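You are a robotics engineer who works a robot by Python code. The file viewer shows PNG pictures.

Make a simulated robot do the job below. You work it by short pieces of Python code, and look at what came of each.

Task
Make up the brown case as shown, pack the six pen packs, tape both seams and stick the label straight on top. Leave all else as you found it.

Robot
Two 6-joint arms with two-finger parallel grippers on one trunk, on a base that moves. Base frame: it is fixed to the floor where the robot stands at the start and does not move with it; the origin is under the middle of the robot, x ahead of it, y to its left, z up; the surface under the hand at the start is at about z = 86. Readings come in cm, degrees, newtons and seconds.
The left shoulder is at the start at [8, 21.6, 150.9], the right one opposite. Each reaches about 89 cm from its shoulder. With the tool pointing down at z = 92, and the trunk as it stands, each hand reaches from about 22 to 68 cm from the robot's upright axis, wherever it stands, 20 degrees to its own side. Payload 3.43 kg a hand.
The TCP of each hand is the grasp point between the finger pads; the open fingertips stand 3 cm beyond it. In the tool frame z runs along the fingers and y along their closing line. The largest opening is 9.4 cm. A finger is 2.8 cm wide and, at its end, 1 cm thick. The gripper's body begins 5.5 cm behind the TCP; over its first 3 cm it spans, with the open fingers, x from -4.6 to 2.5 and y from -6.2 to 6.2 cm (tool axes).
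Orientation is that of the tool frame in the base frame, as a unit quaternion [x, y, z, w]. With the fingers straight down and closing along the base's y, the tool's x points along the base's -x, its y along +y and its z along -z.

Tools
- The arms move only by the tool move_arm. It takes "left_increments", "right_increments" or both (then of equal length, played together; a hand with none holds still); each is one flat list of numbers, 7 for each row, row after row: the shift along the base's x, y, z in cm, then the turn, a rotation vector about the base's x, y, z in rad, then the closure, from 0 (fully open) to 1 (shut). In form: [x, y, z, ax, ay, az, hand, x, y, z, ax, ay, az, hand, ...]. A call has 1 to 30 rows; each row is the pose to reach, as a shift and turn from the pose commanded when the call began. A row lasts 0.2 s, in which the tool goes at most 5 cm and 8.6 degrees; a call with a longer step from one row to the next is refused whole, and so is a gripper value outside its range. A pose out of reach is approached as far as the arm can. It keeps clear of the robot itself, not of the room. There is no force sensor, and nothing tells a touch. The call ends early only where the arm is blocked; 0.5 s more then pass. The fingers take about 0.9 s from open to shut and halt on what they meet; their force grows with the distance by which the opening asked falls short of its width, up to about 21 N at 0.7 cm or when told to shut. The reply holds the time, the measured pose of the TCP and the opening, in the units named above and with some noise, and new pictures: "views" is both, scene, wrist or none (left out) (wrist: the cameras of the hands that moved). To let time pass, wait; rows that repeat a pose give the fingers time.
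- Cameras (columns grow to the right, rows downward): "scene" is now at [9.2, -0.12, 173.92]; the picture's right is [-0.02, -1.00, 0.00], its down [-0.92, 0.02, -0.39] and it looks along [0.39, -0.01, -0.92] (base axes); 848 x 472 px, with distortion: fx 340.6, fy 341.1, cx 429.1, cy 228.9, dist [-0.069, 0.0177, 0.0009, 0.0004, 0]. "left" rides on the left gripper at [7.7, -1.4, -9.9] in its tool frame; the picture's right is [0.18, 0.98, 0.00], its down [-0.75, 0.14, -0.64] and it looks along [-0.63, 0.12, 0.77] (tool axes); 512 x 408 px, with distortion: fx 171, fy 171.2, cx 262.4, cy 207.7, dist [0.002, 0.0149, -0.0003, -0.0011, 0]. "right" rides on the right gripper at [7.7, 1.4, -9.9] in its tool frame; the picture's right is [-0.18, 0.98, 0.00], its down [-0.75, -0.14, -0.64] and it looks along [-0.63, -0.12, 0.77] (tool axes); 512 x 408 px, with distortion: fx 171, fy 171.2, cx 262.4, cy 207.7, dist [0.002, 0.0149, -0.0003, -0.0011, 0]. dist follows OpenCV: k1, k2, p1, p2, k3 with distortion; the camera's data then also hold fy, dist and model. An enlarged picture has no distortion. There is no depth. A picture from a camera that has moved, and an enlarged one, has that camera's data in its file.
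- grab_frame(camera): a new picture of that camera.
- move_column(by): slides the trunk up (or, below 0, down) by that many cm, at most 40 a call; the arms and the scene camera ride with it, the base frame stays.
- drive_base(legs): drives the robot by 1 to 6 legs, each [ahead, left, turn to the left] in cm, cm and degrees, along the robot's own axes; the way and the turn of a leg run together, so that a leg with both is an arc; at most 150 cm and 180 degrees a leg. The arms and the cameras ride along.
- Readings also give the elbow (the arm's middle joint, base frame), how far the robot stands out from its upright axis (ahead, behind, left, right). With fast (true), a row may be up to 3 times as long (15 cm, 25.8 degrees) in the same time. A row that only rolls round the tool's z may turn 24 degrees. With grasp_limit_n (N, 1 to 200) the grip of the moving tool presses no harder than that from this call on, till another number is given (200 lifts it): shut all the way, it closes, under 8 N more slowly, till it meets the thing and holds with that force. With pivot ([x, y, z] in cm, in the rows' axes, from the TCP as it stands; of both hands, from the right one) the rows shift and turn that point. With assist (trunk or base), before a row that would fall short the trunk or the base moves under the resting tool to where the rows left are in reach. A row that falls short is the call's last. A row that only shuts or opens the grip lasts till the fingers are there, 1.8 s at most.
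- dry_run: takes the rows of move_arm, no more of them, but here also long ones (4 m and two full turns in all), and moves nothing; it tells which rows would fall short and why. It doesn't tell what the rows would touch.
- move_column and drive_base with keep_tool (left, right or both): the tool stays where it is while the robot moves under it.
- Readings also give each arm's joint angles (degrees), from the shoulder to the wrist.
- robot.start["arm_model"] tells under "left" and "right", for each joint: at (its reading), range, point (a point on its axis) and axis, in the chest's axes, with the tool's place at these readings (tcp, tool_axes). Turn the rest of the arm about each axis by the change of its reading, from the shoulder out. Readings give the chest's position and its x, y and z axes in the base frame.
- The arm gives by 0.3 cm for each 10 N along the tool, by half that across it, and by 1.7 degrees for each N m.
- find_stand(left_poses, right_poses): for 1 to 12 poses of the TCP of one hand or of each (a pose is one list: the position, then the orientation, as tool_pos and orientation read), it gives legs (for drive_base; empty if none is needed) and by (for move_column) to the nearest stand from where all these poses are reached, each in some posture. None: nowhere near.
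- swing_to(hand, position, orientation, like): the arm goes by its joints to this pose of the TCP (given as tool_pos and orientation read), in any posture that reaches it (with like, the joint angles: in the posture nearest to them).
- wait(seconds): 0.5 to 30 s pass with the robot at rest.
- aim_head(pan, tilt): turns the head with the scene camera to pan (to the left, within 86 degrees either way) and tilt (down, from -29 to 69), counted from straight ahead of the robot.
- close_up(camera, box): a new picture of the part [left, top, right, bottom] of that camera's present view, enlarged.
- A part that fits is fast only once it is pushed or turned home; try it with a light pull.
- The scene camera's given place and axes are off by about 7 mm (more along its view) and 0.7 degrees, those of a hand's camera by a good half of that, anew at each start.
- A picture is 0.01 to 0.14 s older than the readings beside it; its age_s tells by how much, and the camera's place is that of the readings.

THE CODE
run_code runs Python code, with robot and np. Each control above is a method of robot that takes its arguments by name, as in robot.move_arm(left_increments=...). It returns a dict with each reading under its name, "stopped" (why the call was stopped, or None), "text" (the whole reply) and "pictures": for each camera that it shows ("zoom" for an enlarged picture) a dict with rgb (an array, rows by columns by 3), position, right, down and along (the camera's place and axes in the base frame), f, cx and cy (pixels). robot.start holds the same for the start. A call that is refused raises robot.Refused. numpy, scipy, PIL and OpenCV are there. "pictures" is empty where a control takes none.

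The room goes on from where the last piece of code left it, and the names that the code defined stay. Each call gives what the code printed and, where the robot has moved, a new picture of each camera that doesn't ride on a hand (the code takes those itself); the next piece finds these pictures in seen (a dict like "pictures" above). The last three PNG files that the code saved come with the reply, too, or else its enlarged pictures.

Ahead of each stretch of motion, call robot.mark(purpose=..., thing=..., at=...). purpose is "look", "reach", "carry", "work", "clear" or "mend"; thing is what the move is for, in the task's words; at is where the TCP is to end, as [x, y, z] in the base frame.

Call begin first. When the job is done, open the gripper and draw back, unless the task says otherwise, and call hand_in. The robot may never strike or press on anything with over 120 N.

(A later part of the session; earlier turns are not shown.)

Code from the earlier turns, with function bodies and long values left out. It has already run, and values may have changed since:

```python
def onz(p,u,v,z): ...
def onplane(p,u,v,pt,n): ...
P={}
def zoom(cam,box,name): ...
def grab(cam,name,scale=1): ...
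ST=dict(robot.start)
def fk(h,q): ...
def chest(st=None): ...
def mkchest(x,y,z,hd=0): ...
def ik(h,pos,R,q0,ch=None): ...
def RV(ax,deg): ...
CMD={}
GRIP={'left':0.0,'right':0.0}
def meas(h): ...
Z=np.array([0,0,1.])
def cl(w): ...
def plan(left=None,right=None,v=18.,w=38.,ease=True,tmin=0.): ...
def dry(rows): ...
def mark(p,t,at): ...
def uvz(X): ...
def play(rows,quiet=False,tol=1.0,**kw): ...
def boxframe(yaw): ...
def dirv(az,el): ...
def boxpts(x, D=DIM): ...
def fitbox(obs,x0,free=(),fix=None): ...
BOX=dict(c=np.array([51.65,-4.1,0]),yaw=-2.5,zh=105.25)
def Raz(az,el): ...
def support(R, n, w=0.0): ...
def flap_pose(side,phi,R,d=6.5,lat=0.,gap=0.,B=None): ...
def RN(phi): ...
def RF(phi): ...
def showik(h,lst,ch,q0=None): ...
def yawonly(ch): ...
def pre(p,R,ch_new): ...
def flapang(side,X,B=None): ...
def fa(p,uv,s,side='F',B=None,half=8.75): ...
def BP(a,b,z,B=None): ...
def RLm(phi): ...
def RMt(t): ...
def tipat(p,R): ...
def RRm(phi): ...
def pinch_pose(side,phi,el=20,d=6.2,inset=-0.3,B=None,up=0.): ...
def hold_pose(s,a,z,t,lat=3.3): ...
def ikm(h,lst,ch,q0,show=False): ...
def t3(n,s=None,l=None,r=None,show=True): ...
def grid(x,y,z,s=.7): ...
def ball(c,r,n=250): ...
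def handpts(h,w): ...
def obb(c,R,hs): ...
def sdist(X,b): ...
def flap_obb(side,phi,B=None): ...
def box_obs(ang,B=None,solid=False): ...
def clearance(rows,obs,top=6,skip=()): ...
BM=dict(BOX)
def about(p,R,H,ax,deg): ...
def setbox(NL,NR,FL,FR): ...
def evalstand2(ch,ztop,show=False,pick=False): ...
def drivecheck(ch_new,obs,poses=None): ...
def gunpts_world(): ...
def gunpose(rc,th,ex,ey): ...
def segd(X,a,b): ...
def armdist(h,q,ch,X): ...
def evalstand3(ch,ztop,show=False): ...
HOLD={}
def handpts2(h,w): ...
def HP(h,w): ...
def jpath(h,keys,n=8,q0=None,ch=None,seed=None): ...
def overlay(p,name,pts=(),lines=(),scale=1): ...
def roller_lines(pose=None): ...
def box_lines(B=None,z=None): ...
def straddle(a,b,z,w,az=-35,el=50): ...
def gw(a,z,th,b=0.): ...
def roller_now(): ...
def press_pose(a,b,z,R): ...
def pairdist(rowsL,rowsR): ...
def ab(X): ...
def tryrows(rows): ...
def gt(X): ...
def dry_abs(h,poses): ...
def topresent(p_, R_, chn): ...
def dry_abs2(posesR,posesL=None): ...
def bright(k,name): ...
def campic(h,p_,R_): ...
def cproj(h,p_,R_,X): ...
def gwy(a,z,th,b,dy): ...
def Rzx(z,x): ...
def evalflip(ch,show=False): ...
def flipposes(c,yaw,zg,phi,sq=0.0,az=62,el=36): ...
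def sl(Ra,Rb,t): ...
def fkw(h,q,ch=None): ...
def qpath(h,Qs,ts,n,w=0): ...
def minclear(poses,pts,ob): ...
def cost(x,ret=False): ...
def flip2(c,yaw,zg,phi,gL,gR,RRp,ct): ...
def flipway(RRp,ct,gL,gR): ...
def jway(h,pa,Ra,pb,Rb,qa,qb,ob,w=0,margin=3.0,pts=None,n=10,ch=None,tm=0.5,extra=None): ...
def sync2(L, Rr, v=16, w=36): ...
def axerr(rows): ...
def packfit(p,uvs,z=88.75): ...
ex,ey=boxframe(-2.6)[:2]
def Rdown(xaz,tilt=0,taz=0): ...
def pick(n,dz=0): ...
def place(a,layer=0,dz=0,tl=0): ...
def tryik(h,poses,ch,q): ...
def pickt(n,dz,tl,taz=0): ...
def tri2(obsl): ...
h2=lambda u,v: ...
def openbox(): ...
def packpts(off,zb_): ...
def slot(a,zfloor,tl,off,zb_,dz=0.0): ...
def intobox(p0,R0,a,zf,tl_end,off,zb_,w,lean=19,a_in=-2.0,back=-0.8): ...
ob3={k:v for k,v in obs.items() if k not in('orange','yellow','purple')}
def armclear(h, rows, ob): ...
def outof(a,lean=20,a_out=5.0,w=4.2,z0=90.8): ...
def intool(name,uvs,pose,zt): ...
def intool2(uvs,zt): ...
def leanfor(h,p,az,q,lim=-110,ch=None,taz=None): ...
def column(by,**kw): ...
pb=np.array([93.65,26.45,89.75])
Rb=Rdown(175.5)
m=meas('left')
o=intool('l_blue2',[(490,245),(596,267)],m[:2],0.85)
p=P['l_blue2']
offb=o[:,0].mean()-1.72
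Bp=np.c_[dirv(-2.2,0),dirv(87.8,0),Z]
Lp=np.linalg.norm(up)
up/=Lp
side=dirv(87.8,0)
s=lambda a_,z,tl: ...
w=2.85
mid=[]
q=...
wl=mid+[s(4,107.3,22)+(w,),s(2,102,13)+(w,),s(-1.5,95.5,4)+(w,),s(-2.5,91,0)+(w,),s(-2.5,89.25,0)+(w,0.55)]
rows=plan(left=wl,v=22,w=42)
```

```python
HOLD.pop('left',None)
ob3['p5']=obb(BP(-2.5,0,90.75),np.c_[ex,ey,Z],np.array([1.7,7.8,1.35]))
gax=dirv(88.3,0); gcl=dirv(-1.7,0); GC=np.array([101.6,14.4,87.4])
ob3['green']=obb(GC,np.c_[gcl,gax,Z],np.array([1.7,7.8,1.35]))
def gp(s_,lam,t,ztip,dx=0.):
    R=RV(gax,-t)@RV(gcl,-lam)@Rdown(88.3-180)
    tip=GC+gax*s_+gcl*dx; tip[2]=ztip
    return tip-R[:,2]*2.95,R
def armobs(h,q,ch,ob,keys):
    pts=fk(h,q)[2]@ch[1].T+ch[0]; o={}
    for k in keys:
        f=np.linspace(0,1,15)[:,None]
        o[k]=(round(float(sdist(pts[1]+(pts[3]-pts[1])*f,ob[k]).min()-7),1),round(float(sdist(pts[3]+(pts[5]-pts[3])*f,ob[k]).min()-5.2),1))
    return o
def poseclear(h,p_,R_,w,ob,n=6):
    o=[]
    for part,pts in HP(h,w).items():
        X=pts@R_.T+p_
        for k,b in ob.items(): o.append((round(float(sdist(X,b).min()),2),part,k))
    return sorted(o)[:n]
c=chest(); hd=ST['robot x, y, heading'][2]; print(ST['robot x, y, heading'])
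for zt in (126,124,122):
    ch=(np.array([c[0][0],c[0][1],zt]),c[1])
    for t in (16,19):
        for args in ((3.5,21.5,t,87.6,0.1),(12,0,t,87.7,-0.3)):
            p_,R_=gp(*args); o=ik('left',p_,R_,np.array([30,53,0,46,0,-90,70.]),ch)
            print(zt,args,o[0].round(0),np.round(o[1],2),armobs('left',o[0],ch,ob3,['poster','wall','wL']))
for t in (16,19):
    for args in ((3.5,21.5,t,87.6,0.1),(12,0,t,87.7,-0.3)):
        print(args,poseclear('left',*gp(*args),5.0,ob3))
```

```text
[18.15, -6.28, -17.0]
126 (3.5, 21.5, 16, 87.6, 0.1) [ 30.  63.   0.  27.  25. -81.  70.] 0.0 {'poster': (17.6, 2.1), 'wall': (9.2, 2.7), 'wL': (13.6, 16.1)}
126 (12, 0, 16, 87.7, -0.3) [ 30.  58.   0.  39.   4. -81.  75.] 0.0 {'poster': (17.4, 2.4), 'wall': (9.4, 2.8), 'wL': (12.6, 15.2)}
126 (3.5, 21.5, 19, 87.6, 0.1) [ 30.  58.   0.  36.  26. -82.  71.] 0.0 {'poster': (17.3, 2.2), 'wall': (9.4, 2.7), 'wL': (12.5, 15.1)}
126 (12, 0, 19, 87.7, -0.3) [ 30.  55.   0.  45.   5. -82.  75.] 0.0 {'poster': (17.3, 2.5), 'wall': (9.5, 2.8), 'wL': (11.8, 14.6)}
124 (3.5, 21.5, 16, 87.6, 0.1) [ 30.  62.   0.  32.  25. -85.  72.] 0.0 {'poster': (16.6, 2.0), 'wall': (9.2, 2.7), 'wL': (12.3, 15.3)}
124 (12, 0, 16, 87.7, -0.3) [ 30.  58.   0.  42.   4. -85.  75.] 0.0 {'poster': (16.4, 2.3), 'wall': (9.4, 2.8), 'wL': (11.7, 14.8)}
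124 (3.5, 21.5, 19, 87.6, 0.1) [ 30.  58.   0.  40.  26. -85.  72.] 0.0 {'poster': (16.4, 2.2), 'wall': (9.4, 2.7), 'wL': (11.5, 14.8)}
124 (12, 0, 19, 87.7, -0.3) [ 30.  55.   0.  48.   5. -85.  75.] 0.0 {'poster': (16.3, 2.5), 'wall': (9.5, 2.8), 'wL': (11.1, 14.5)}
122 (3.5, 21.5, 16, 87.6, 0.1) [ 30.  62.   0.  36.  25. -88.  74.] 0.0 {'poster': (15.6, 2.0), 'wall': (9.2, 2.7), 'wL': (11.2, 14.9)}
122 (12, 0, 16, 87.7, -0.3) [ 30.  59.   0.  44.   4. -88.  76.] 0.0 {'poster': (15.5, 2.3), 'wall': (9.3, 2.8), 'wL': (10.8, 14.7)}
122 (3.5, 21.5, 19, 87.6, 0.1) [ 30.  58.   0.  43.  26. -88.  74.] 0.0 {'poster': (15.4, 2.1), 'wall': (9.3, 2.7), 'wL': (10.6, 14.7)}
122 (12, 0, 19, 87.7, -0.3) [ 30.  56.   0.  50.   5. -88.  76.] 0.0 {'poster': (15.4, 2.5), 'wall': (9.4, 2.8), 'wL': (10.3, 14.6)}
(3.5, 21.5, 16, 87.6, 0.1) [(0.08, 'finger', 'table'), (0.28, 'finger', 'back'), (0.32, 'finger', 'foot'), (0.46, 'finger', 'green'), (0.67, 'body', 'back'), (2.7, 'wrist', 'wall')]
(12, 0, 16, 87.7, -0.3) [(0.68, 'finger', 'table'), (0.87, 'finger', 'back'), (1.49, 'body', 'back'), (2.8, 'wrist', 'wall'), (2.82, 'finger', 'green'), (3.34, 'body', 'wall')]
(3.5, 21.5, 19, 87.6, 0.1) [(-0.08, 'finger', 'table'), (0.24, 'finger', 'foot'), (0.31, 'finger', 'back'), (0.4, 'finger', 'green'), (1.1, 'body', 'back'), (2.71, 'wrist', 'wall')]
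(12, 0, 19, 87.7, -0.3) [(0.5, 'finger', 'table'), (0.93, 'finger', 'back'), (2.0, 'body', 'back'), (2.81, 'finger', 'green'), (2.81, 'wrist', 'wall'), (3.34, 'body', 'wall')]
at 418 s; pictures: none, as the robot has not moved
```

```python
ppre,Rpre=gp(6,15.5,16,91.6,-0.1)
for dz in (0,5,10,14,18,22,26): print(dz,poseclear('left',ppre+[0,0,dz],Rpre,5.0,ob3,3))
s=lambda a_,z,tl:slot(a_,z,tl,offb,3.55)
G0=GRIP['left']; GRIP['left']=cl(4.2)
q=np.array(ST['left_joint angles']); mid=[]
for p_,az in (((64,3,112.5),-92),((76,14,117),-92),((88,20.5,119.5),-92)):
    R,tl,q=leanfor('left',p_,az,q); print(p_,tl,q.round(0)); mid.append((p_,R,4.8))
wl=[s(-2.3,93.2,1)+(4.2,),s(-0.5,97,6)+(4.2,),s(2,102,14)+(4.3,),s(5,106.7,22)+(4.4,)]+mid+[(ppre+[0,0,25.8],Rpre,4.8)]
rows=plan(left=wl,v=23,w=42); print(len(rows['left']),dry(rows)['text'][:300]); clearance(rows,{k:v for k,v in ob3.items() if k not in('p5',)}); armclear('left',rows,ob3)
GRIP['left']=G0
q=np.array(ST['left_joint angles'])
for r_ in rows['left']: q=ik('left',r_[0],r_[1],q,chest())[0]
print(q.round(0))
for zt in (150,140,135,130,124): print(armobs('left',q,(np.array([c[0][0],c[0][1],zt]),c[1]),ob3,['poster','wall','wL']))
print(armobs('right',np.array(ST['right_joint angles']),(np.array([c[0][0],c[0][1],124]),c[1]),ob3,['table','printer','wR']))
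```

```text
0 [(0.54, 'finger', 'back'), (1.03, 'body', 'back'), (1.93, 'finger', 'green')]
5 [(0.54, 'finger', 'back'), (1.03, 'body', 'back'), (2.33, 'cam', 'poster')]
10 [(0.54, 'finger', 'back'), (1.03, 'body', 'back'), (2.55, 'wrist', 'wall')]
14 [(0.54, 'finger', 'back'), (1.03, 'body', 'back'), (2.55, 'body', 'poster')]
18 [(0.54, 'finger', 'back'), (1.03, 'body', 'back'), (2.55, 'wrist', 'wall')]
22 [(0.54, 'finger', 'back'), (1.78, 'body', 'back'), (2.55, 'wrist', 'wall')]
26 [(0.54, 'finger', 'back'), (2.55, 'wrist', 'wall'), (5.52, 'body', 'back')]
(64, 3, 112.5) 22 [   1.   -7.    0.  138.    0. -109.  104.]
(76, 14, 117) 27 [  20.   10.    0.  126.    0. -109.   85.]
(88, 20.5, 119.5) 20 [  26.   33.    0.   97.    0. -110.   79.]
every row is in reach
19 every row is in reach
  clear ('left', 'finger', 'back') (0.5, 18)
  clear ('left', 'finger', 'p1') (1.1, 0)
  clear ('left', 'cam', 'wR') (1.1, 0)
  clear ('left', 'body', 'wL') (1.2, 2)
  clear ('left', 'finger', 'p2') (1.4, 0)
  clear ('left', 'finger', 'p4') (1.4, 0)
  arm to flap tops 3.3
[ 30.  61.   0.  42.  19. -92.  75.]
{'poster': (29.6, 21.6), 'wall': (9.1, 2.5), 'wL': (29.2, 31.0)}
{'poster': (24.3, 12.5), 'wall': (9.1, 2.5), 'wL': (21.5, 23.3)}
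{'poster': (21.9, 8.3), 'wall': (9.1, 2.5), 'wL': (18.2, 20.0)}
{'poster': (19.5, 4.8), 'wall': (9.1, 2.5), 'wL': (15.4, 17.3)}
{'poster': (16.6, 2.8), 'wall': (9.1, 2.5), 'wL': (12.2, 15.3)}
{'table': (6.7, 5.3), 'printer': (28.0, 15.2), 'wR': (14.2, 12.5)}
at 418 s; pictures: scene
```

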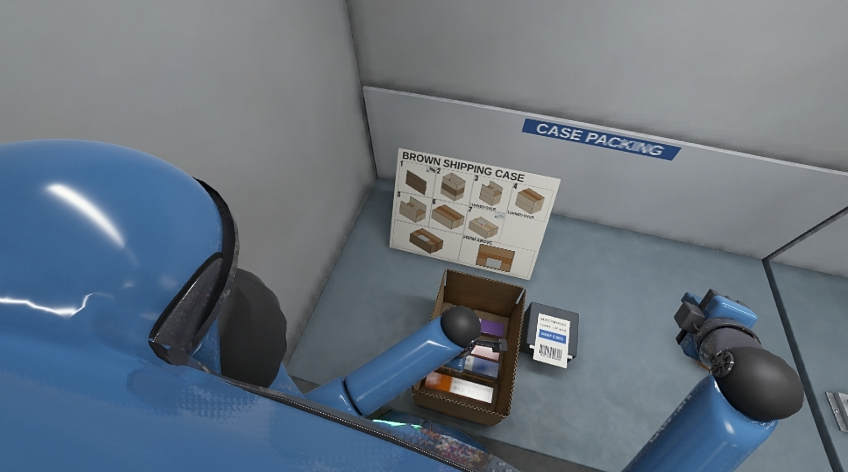

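```python
ppre,Rpre=gp(6,15.5,16,91.6,-0.9)
for dz in (0,5,10,14,18): print(dz,poseclear('left',ppre+[0,0,dz],Rpre,5.0,ob3,3))
wl[-1]=(ppre+[0,0,25.8],Rpre,4.8)
mark('clear','blue pen pack',CMD['left'][0])
play({'left':[(CMD['left'][0],CMD['left'][1],cl(4.2))]},quiet=True)
mark('reach','green pen pack',gp(3.5,21,16,87.7,0.1)[0])
rows=plan(left=wl,v=23,w=42); play(rows)
grab('left','l_green1',2); zoom('scene',[400,260,560,430],'s_5packs')
```

```text
0 [(1.34, 'finger', 'back'), (1.83, 'body', 'back'), (2.34, 'finger', 'green')]
5 [(1.34, 'finger', 'back'), (1.56, 'cam', 'poster'), (1.83, 'body', 'back')]
10 [(1.34, 'finger', 'back'), (1.83, 'body', 'back'), (2.55, 'wrist', 'wall')]
14 [(1.34, 'finger', 'back'), (1.83, 'body', 'back'), (2.54, 'body', 'poster')]
18 [(1.34, 'finger', 'back'), (1.83, 'body', 'back'), (2.55, 'wrist', 'wall')]
left [100.06  21.21 120.41] err [-0.06 -0.03  0.28] rot [ 0.2  0.1 -0.2] w 4.78 q [30.3, 58.7, 0.0, 47.4, 19.0, -94.5, 76.1]
right [ 59.07 -43.74 121.99] err [ 0.2  -0.05  0.16] rot [-0.1  0.1 -0. ] w 0.03 q [5.0, -2.6, 0.0, 140.8, 3.7, -86.5, -93.4]
t 422.8 chest [18.06, -6.12, 149.76] stopped None
at 423 s; pictures: scene, l_green1.png, s_5packs.png
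```

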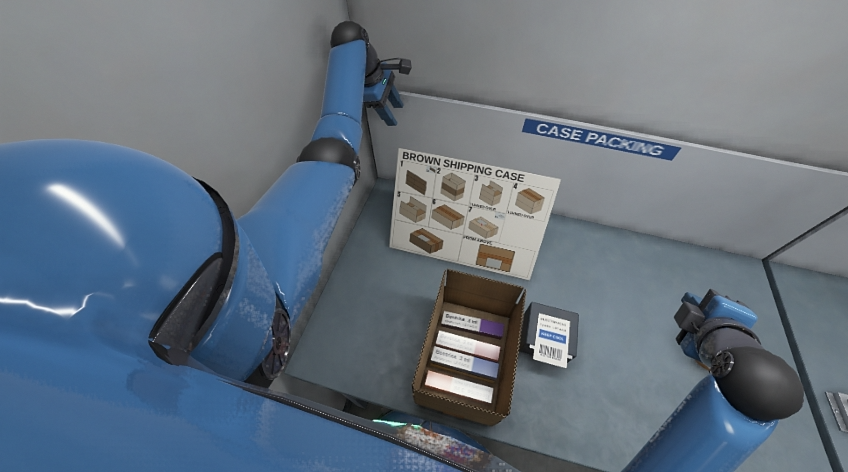

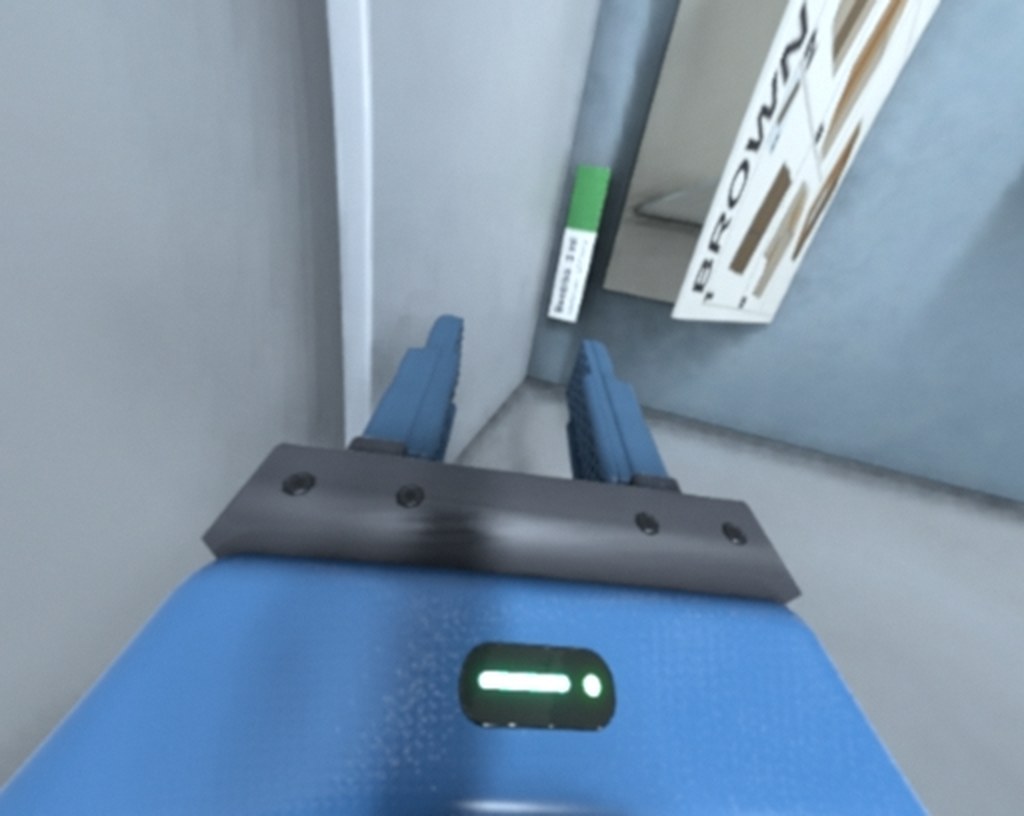

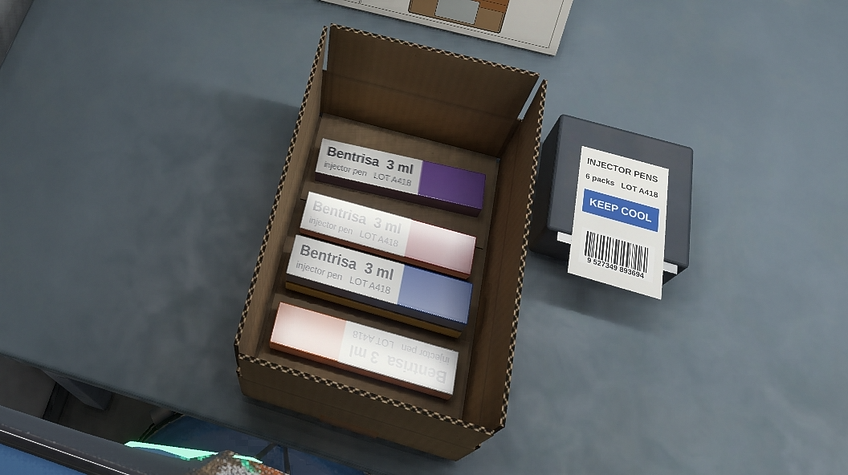

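```python
p=P['l_green1']
packfit(p,[h2(578,165),h2(548,317),h2(575,322),h2(610,169)])
for n,uv,z in (('back top',(368,0),120.8),('back top',(372,380),120.8),('back foot',(602,0),86.05),('back foot',(527,376),86.05),('poster TL',(671,318),112.9),('poster top',(786,0),112.9),('foot',(603,288),86.4),('poster BL',(771,323),86.5)):
    print(n,onz(p,*h2(*uv),z).round(2))
```

```text
c [102.38  14.26  88.75] yaw 88.3 L 15.54 W 3.36
back top [105.58  11.17 120.8 ]
back top [106.04  21.42 120.8 ]
back foot [104.59  -6.51  86.05]
back foot [106.25  30.82  86.05]
poster TL [ 94.64  17.92 112.9 ]
poster top [ 94.28   6.97 112.9 ]
foot [98.54 17.81 86.4 ]
poster BL [79.23 18.63 86.5 ]
at 423 s; pictures: none, as the robot has not moved
```

```python
column(-25.8)
p=grab('left','l_green2',2)
```

```text
left [100.19  21.21  94.6 ] err [ 0.07 -0.03 -0.06] rot [ 0.3 -0.1 -0.2] w 4.78 q [30.2, 58.6, 0.0, 47.1, 19.0, -94.1, 76.0]
right [ 58.95 -43.59  96.22] err [ 0.08  0.1  -0.14] rot [ 0.   0.1 -0.2] w 0.03 q [5.0, -2.9, 0.0, 140.5, 3.7, -85.8, -93.4]
t 426.5 chest [18.11, -6.3, 124.29] stopped None
at 427 s; pictures: scene, l_green2.png
```

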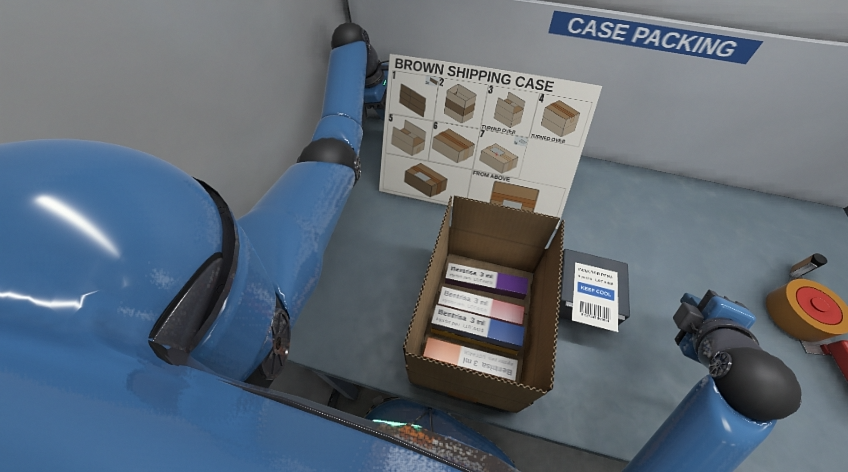

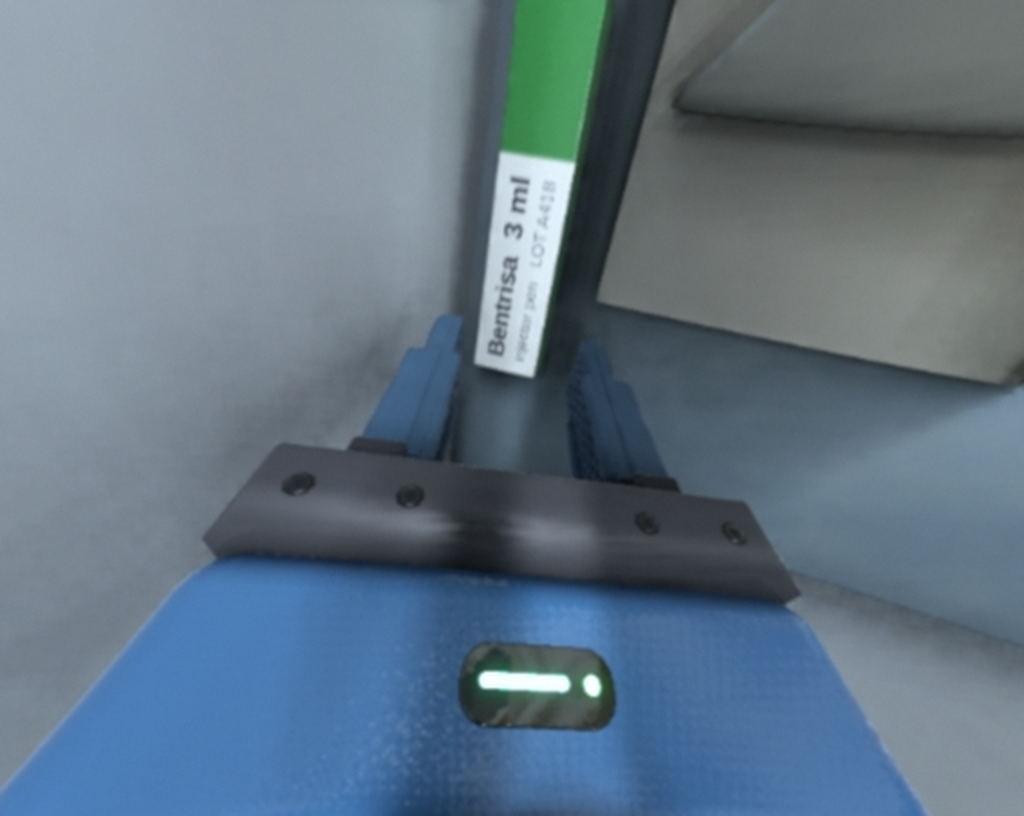

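```python
p=P['l_green2']
for n,uv,z in (('end far',(474,364),88.75),('end near',(532,377),88.75),('b far',(500,150),88.75),('b near',(575,163),88.75),('far',(516,0),88.75),('near',(608,0),88.75),('foot',(598,300),86.4),('back foot',(497,0),86.05),('back foot',(465,250),86.05)):
    print(n,onz(p,*h2(*uv),z).round(2))
m=meas('left')
for uv,y in (((455,318),-2.39),((588,341),2.39)): 
    print('tip',(m[1].T@(onplane(p,*h2(*uv),m[0]+m[1][:,2]*2.95,m[1][:,2])-m[0])).round(2))
```

```text
end far [104.43  21.86  88.75]
end near [101.12  21.9   88.75]
b far [104.08  12.21  88.75]
b near [100.76  12.36  88.75]
far [103.96   7.81  88.75]
near [100.57   7.72  88.75]
foot [98.62 17.65 86.4 ]
back foot [105.69   6.51  86.05]
back foot [106.49  16.27  86.05]
tip [ 1.56 -3.17  2.95]
tip [1.57 2.31 2.95]
at 427 s; pictures: none, as the robot has not moved
```

```python
gax=dirv(87.9,0); gcl=dirv(-2.1,0); GC=np.array([102.17,14.15,87.4])
def gp(s_,lam,t,ztip,dx=0.):
    R=RV(gax,-t)@RV(gcl,-lam)@Rdown(87.9-180)
    tip=GC+gax*s_+gcl*dx; tip[2]=ztip
    return tip-R[:,2]*2.95,R
ob3['green']=obb(GC,np.c_[gcl,gax,Z],np.array([1.7,7.8,1.35]))
ob3['back']=obb(np.array([111.1,21.4,100]),Bp,np.array([5,60,20.8]))
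pg,Rg=gp(3.35,21,17.5,87.75,0.0)
wl=[gp(4.3,19.5,17.5,89.6,-0.25)+(4.7,),(pg,Rg,4.7,0.5)]
rows=plan(left=wl,v=12,w=25); t=dry(rows)['text']; clearance(rows,ob3,6)
q=ik('left',pg,Rg,np.array(ST['left_joint angles']),chest())[0]; print(q.round(0),armobs('left',q,chest(),ob3,['poster','wall']))
assert 'every row' in t
mark('reach','green pen pack',pg); play(rows)
grab('left','l_green3',2)
```

```text
every row is in reach
  clear ('left', 'finger', 'table') (0.2, 5)
  clear ('left', 'finger', 'green') (0.3, 5)
  clear ('left', 'finger', 'back') (0.4, 5)
  clear ('left', 'body', 'back') (0.7, 4)
  clear ('left', 'finger', 'foot') (1.0, 5)
  clear ('left', 'wrist', 'wall') (2.6, 0)
[ 30.  61.   0.  33.  25. -83.  71.] {'poster': (16.7, 1.6), 'wall': (9.5, 3.2)}
left [101.29  18.57  90.26] err [-0.21 -0.01 -0.12] rot [-0.1 -0.1  0.1] w 4.71 q [29.5, 60.5, 0.0, 34.2, 25.1, -83.6, 72.0]
right [ 58.76 -43.69  96.2 ] err [-0.11  0.   -0.16] rot [-0.1  0.1 -0. ] w 0.03 q [5.0, -3.0, 0.0, 140.5, 3.7, -85.8, -93.4]
t 428.3 chest [18.0, -6.24, 124.14] stopped None
at 428 s; pictures: scene, l_green3.png
```

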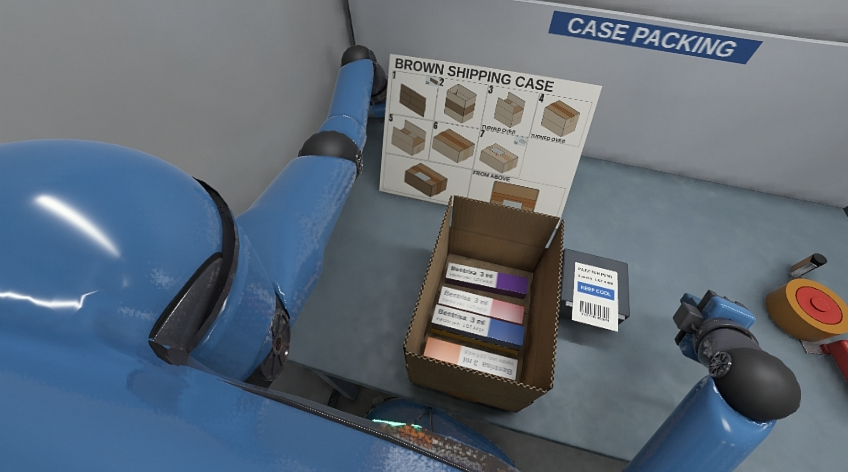

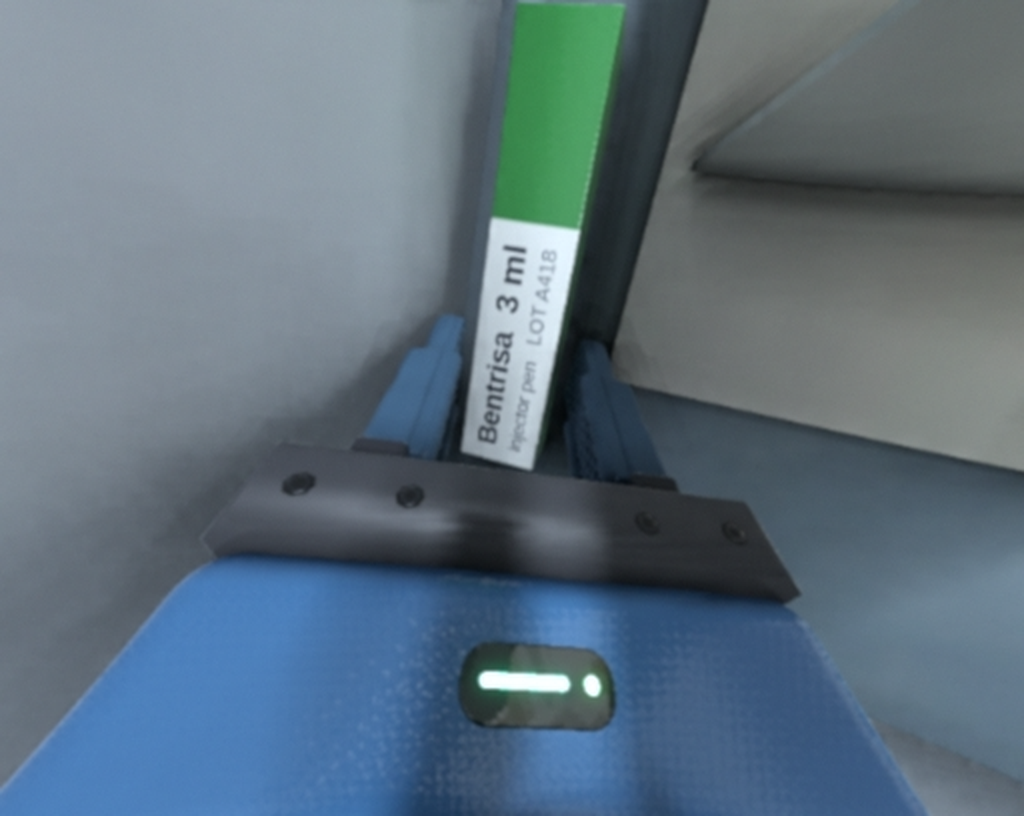

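```python
play({'left':[(pg,Rg,cl(2.8))]})
grab('left','l_green4',2)
```

```text
left [101.45  18.46  90.38] err [-0.05 -0.12  0.  ] rot [-0.3 -0.2  0. ] w 3.62 q [29.5, 60.8, 0.0, 33.5, 25.1, -83.4, 71.7]
right [ 58.87 -43.7   96.22] err [ 0.   -0.01 -0.14] rot [ 0.   0.1 -0.2] w 0.03 q [5.0, -3.0, 0.0, 140.5, 3.7, -85.8, -93.4]
t 429.0 chest [18.05, -6.2, 124.3] stopped None
at 429 s; pictures: scene, l_green4.png
```

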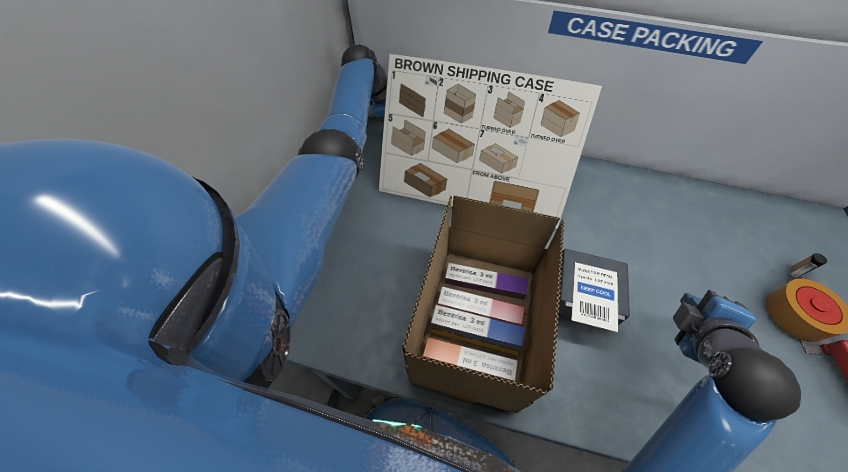

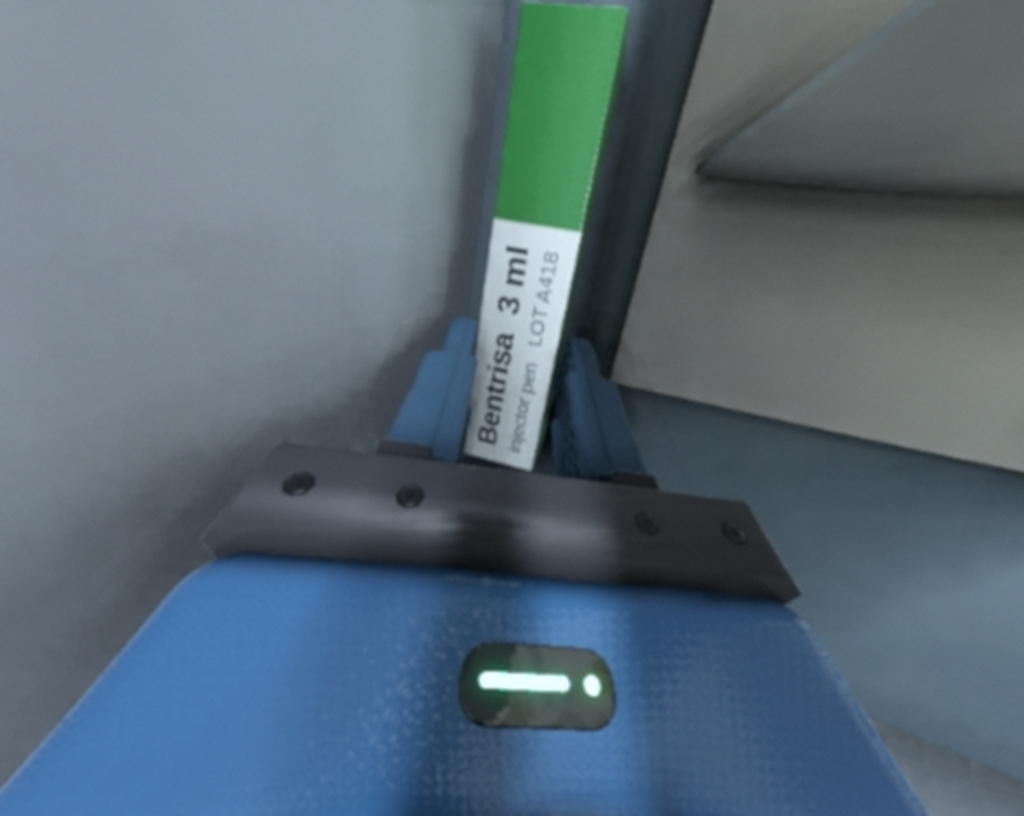

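```python
wl=[gp(3.35+8.4*f,21*(1-f),17.5,87.75+0.1*f,-0.5*f)+(2.8,) for f in (0.25,0.5,0.75,1)]
rows=plan(left=wl,v=8,w=16); t=dry(rows)['text']; clearance(rows,{k:v for k,v in ob3.items() if k!='green'},5)
assert 'every row' in t
mark('carry','green pen pack',wl[-1][0]); play(rows)
grab('left','l_green5',2)
```

```text
every row is in reach
  clear ('left', 'finger', 'table') (0.5, 0)
  clear ('left', 'body', 'back') (0.7, 0)
  clear ('left', 'finger', 'back') (1.1, 0)
  clear ('left', 'finger', 'foot') (1.7, 0)
  clear ('left', 'wrist', 'wall') (3.2, 5)
left [101.12  25.7   90.63] err [-0.09 -0.24 -0.03] rot [-0.1 -0.1 -0.1] w 3.34 q [29.6, 57.9, 0.0, 42.6, 4.6, -83.7, 75.3]
right [ 58.85 -43.69  96.21] err [-0.02  0.   -0.15] rot [-0.1  0.1 -0. ] w 0.03 q [5.0, -3.0, 0.0, 140.5, 3.7, -85.8, -93.4]
t 431.5 chest [18.02, -6.22, 124.3] stopped None
at 432 s; pictures: scene, l_green5.png
```

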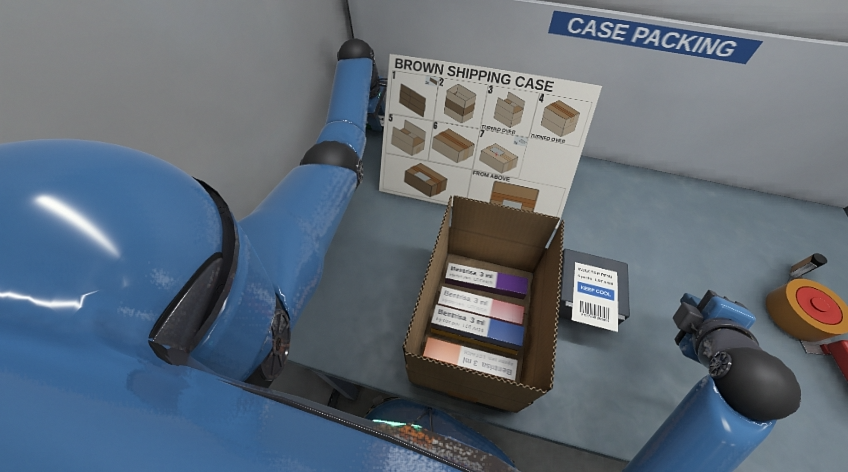

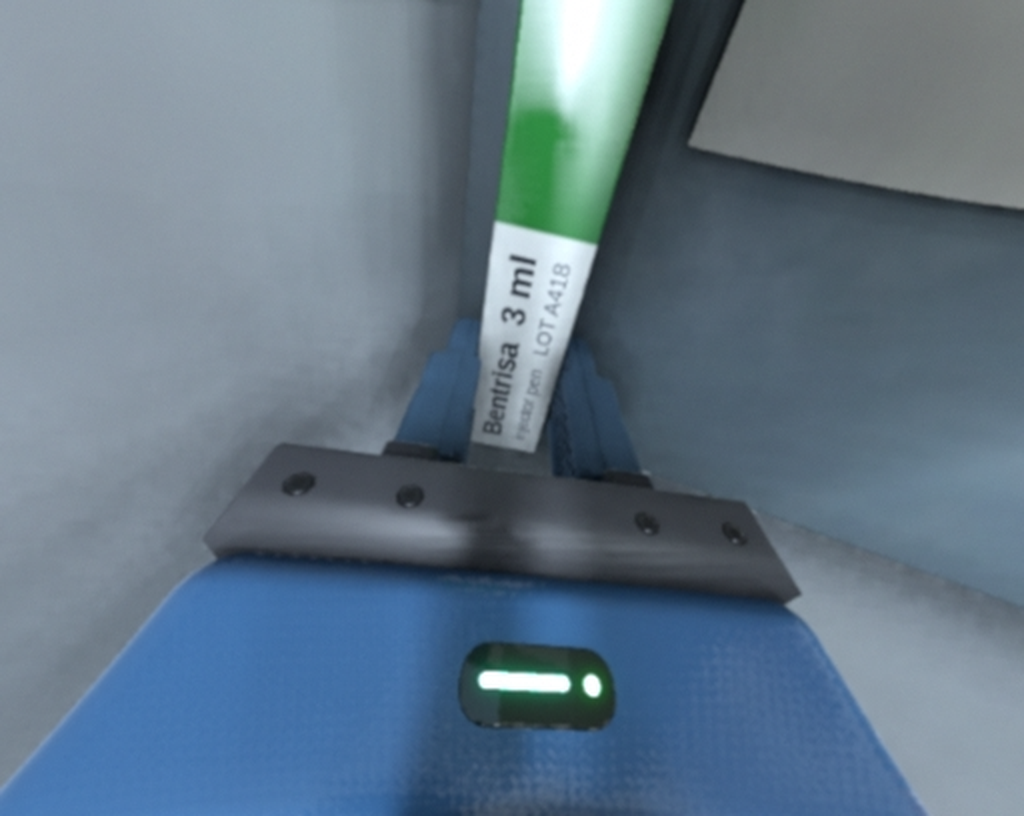

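```python
m=meas('left')
for zt in (1.0,1.5,2.0,2.5):
    o=intool('l_green5',[(472,441),(533,452),(496,220),(597,245),(522,0),(673,0)],m[:2],zt)
    print(zt,'w end %.2f b %.2f top %.2f'%(o[1,1]-o[0,1],o[3,1]-o[2,1],o[5,1]-o[4,1]),'x end %.2f b %.2f'%(o[:2,0].mean(),o[2:4,0].mean()),o[4:,0].round(1))
o=intool('l_green5',[(468,462),(533,467),(492,240),(598,262),(516,0),(678,0)],m[:2],1.0); print('red ref',o[1,1]-o[0,1],o[3,1]-o[2,1],o[5,1]-o[4,1])
```

```text
1.0 w end 2.83 b 3.03 top 3.05 x end -3.35 b 5.56 [ 9.6 10.1]
1.5 w end 2.96 b 3.17 top 3.19 x end -3.85 b 5.46 [ 9.7 10.2]
2.0 w end 3.09 b 3.30 top 3.33 x end -4.35 b 5.36 [ 9.7 10.3]
2.5 w end 3.21 b 3.44 top 3.47 x end -4.85 b 5.26 [ 9.8 10.4]
red ref 3.10166023227805 3.2601909677771594 3.273341872422474
at 432 s; pictures: none, as the robot has not moved
```

```python
offg,zbg=3.5,4.62
HOLD['left']={'pack':packpts(offg,zbg)}
ob3.pop('green',None)
for dz in (2,6,10,14,18,22,26): print(dz,poseclear('left',m[0]+[0,0,dz],m[1],3.5,{k:ob3[k] for k in ('poster','back','wall','rib')},3))
s=lambda a_,z,tl:slot(a_,z,tl,offg,zbg); w=2.8
mark('carry','green pen pack',s(2.5,89.45,0)[0])
column(25.7)
q=np.array(ST['left_joint angles']); mid=[(CMD['left'][0]+[-2,0,3.2],CMD['left'][1],w)]
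for p_,az in (((89,22,119.8),-92),((76,12,117),-92),((64,0,113.4),-92)):
    R,tl,q=leanfor('left',p_,az,q,taz=0 if p_[0]<70 else 5); print(p_,tl,q.round(0)); mid.append((p_,R,w))
wl=mid+[s(5.5,107.2,23)+(w,),s(4.3,102,15)+(w,),s(3,95.5,4)+(w,),s(2.55,91.5,0)+(w,),s(2.5,89.45,0)+(w,0.6)]
rows=plan(left=wl,v=20,w=40); print(len(rows['left']),dry(rows)['text'][:300]); clearance(rows,ob3,8); armclear('left',rows,ob3)
grab('left','l_green6',1)
```

```text
2 [(1.6, 'finger', 'back'), (1.74, 'body', 'back'), (2.12, 'pack', 'back')]
6 [(1.6, 'finger', 'back'), (1.74, 'body', 'back'), (2.12, 'pack', 'back')]
10 [(1.6, 'finger', 'back'), (1.74, 'body', 'back'), (2.12, 'pack', 'back')]
14 [(1.6, 'finger', 'back'), (1.74, 'body', 'back'), (2.12, 'pack', 'back')]
18 [(1.6, 'finger', 'back'), (1.74, 'body', 'back'), (2.12, 'pack', 'back')]
22 [(1.6, 'finger', 'back'), (1.74, 'body', 'back'), (2.12, 'pack', 'back')]
26 [(1.6, 'finger', 'back'), (2.12, 'pack', 'back'), (3.19, 'body', 'back')]
left [101.3   25.78 116.15] err [ 0.09 -0.16  0.13] rot [-0.   0.2 -0.4] w 3.34 q [29.6, 57.8, 0.0, 42.9, 4.5, -83.9, 75.3]
right [ 59.04 -43.79 121.77] err [ 0.17 -0.1   0.05] rot [ 0.2  0.1 -0.1] w 0.03 q [5.0, -2.6, 0.0, 140.7, 3.7, -86.4, -93.4]
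t 435.2 chest [18.27, -6.25, 149.66] stopped None
(89, 22, 119.8) 19 [  28.   35.    0.   94.    2. -110.   78.]
(76, 12, 117) 27 [  16.   10.    0.  127.   -3. -110.   88.]
(64, 0, 113.4) 25 [ -10.   -6.    0.  138.  -12. -110.  109.]
every row is in reach
24 every row is in reach
  clear ('left', 'pack', 'p4') (0.3, 23)
  clear ('left', 'finger', 'p5') (0.8, 23)
  clear ('left', 'body', 'wL') (0.9, 23)
  clear ('left', 'pack', 'wL') (1.2, 23)
  clear ('left', 'pack', 'wR') (1.2, 23)
  clear ('left', 'pack', 'poster') (1.3, 3)
  clear ('left', 'cam', 'wR') (1.4, 22)
  clear ('left', 'pack', 'p3') (1.4, 23)
  arm to flap tops 3.1
at 435 s; pictures: scene, l_green6.png
```

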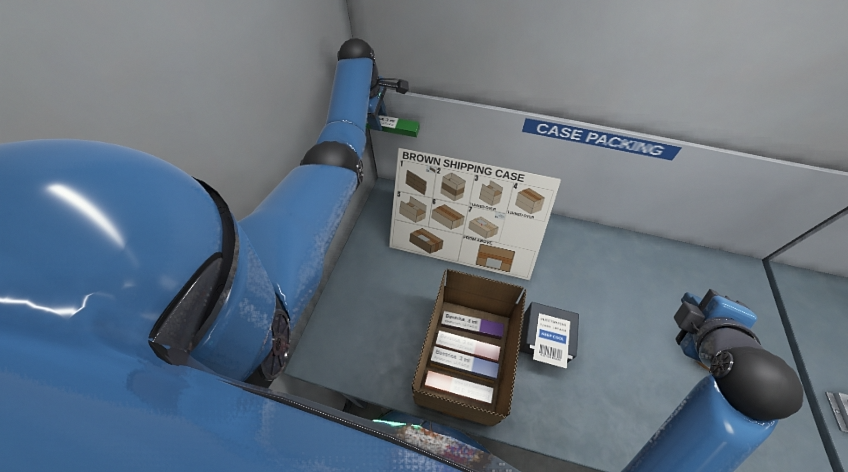

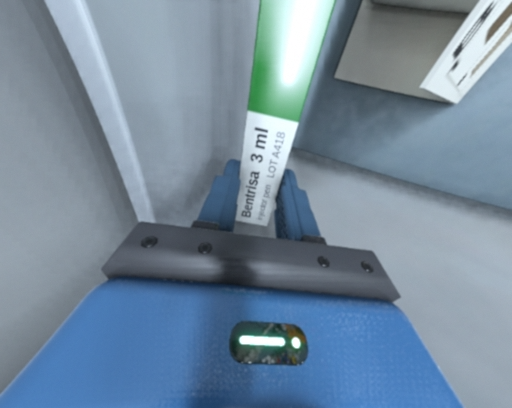

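```python
wl[0]=(CMD['left'][0]+[-2,0,4.2],CMD['left'][1],w); wl[1]=((89,22,120.8),RV([0,1,0],-2)@wl[1][1],w)
rows=plan(left=wl,v=20,w=40); t=dry(rows)['text']; clearance(rows,ob3,6); assert 'every row' in t
mark('carry','green pen pack',wl[-1][0]); play(rows)
grab('left','l_green_in',2); zoom('scene',[400,260,560,430],'s_green_in')
```

```text
every row is in reach
  clear ('left', 'pack', 'p4') (0.3, 23)
  clear ('left', 'finger', 'p5') (0.8, 23)
  clear ('left', 'body', 'wL') (0.9, 23)
  clear ('left', 'pack', 'wL') (1.2, 23)
  clear ('left', 'pack', 'wR') (1.2, 23)
  clear ('left', 'cam', 'wR') (1.4, 22)
left [55.3  -5.98 94.32] err [ 0.14 -0.11  0.25] rot [0.  0.  0.2] w 3.34 q [-21.0, -10.0, 0.0, 109.1, 0.0, -99.1, 125.6]
right [ 58.96 -43.79 121.85] err [ 0.09 -0.1   0.13] rot [ 0.2  0.1 -0.1] w 0.03 q [5.0, -2.6, 0.0, 140.7, 3.7, -86.4, -93.4]
t 440.3 chest [18.22, -6.27, 149.67] stopped None
at 440 s; pictures: scene, l_green_in.png, s_green_in.png
```

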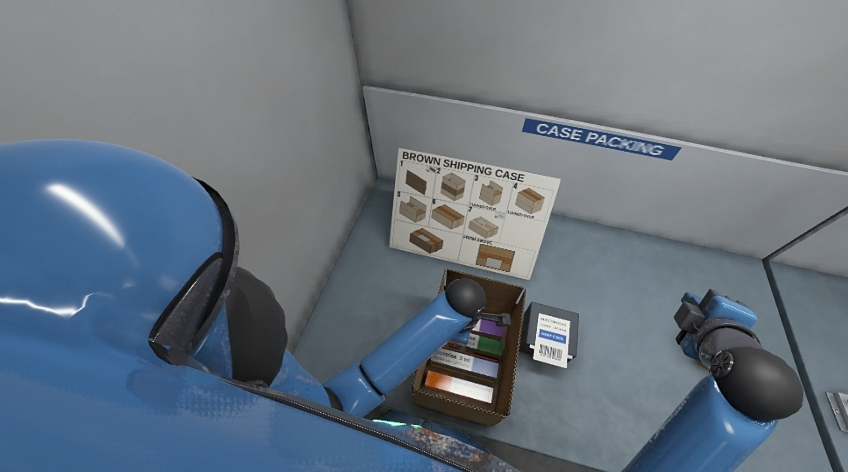

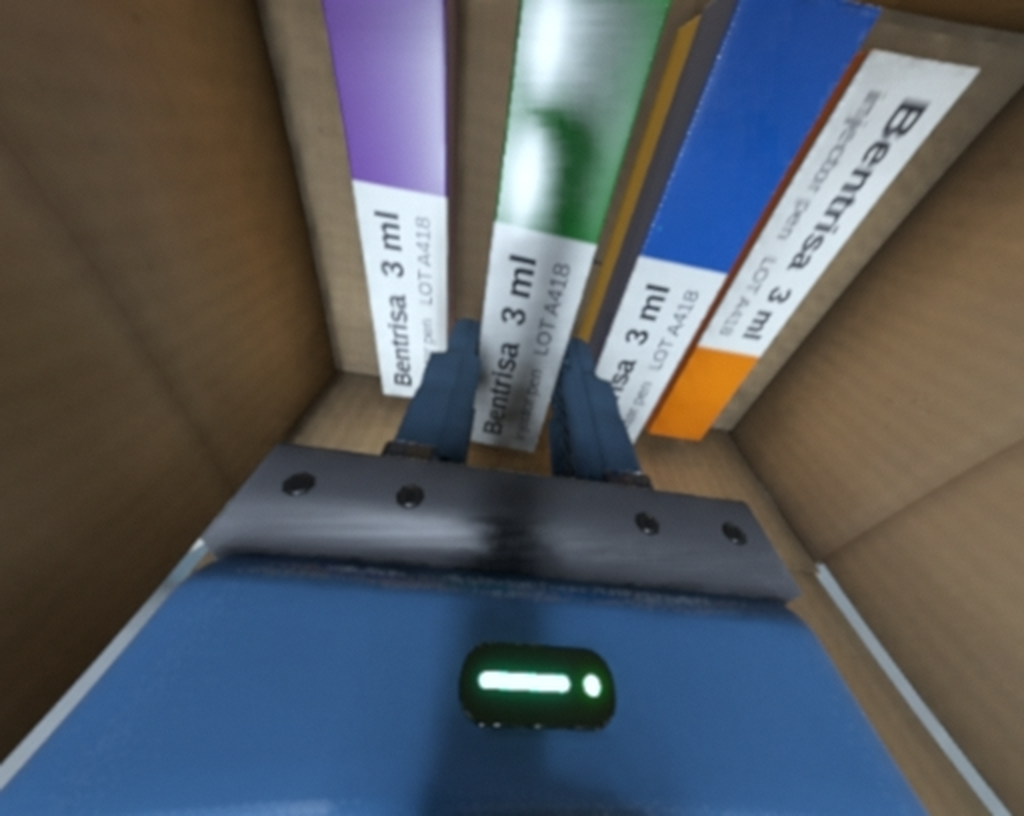

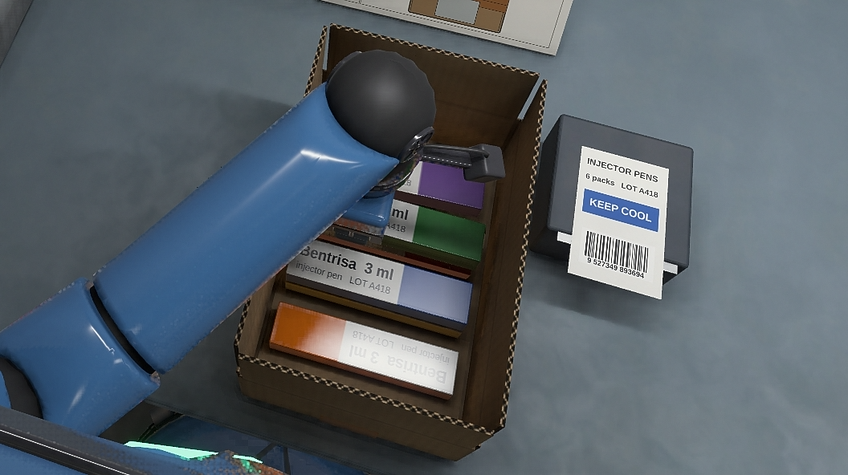

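```python
HOLD.pop('left',None)
ex,ey=boxframe(BOX['yaw'])
LA=[(flap_pose('N',f,RN(f),gap=g),RN(f)) for f,g in ((0,1.5),(45,0),(90,0),(134,0))]
LB=[hold_pose(1,0,101,8),hold_pose(1,0,96.2,8),hold_pose(1,0,107,15)]+[(flap_pose('L',f,RLm(f),d=7,B=BM),RLm(f)) for f in (0,45,88)]
RA=[(flap_pose('F',f,RF(f),gap=g),RF(f)) for f,g in ((0,1.5),(45,0),(90,0),(134,0))]
RB=[(pinch_pose('R',0)[0]-ex*4,pinch_pose('R',0)[1])]+[pinch_pose('R',f) for f in (0,30,57)]+[(flap_pose('R',f,RRm(f),d=7,B=BM),RRm(f)) for f in (40,88)]
LIM=np.array(robot.start['arm_model']['left']['range']); LIMR=np.array(robot.start['arm_model']['right']['range']); print(LIMR.tolist())
def margin(h,Q):
    L=LIM if h=='left' else LIMR; idx=[0,1,3,4,5,6]
    return float(np.minimum(Q[:,idx]-L[idx,0],L[idx,1]-Q[:,idx]).min()), float(Q[:,7].max())
res=[]
for x in (-12,-8,-4,0,4):
  for y in (-20,-13,-7):
    for hd in (0,6,12):
        ch=mkchest(x,y,150,hd)
        Ql=tryik('left',LA+LB,ch,[-20,0,0,110,0,-70,0]); Qr=tryik('right',RA+RB,ch,[5,20,0,80,0,-90,0])
        ml,el=margin('left',Ql); mr,er=margin('right',Qr)
        res.append((x,y,hd,round(ml),round(el,1),round(mr),round(er,1),round(Ql[:,3].min()),round(Qr[:,3].min()),round(Qr[:,1].min()),round(Qr[:,0].max())))
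for r_ in res:
    if r_[4]<0.1 and r_[6]<0.1: print(r_)
```

```text
[[-107.0, 107.0], [-66.0, 124.0], [0.0, 0.0], [2.0, 147.0], [-164.0, 164.0], [-115.0, 115.0], [-172.0, 172.0]]
(-8, -7, 12, 21, 0.0, 20, 0.0, 47, 22, -32, 14)
(-4, -13, 12, 14, 0.0, 23, 0.0, 68, 42, -28, 5)
(-4, -7, 6, 14, 0.0, 24, 0.0, 70, 38, -33, 7)
(-4, -7, 12, 16, 0.0, 20, 0.0, 62, 51, -36, 14)
(0, -20, 6, 8, 0.0, 24, 0.0, 89, 30, -17, -14)
(0, -20, 12, 10, 0.0, 21, 0.0, 83, 47, -20, -7)
(0, -13, 0, 8, 0.0, 25, 0.0, 91, 34, -25, -10)
(0, -13, 6, 9, 0.0, 22, 0.0, 85, 49, -28, -3)
(0, -13, 12, 11, 0.0, 19, 0.0, 79, 60, -30, 4)
(0, -7, 0, 9, 0.0, 22, 0.0, 86, 47, -33, -1)
(0, -7, 6, 11, 0.0, 19, 0.0, 80, 58, -36, 7)
(0, -7, 12, 13, 0.0, 16, 0.0, 74, 66, -39, 15)
(4, -20, 0, 5, 0.0, 21, 0.0, 102, 39, -16, -22)
(4, -20, 6, 6, 0.0, 18, 0.0, 97, 52, -18, -16)
(4, -20, 12, 7, 0.0, 15, 0.0, 92, 62, -20, -10)
(4, -13, 0, 6, 0.0, 20, 0.0, 98, 55, -27, -11)
(4, -13, 6, 7, 0.0, 17, 0.0, 94, 64, -29, -4)
(4, -13, 12, 8, 0.0, 15, 0.0, 88, 72, -31, 3)
(4, -7, 0, 7, 0.0, 17, 0.0, 94, 63, -36, -1)
(4, -7, 6, 8, 0.0, 15, 0.0, 89, 71, -38, 7)
(4, -7, 12, 10, 0.0, 13, 0.0, 83, 78, -40, 15)
at 440 s; pictures: none, as the robot has not moved
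```

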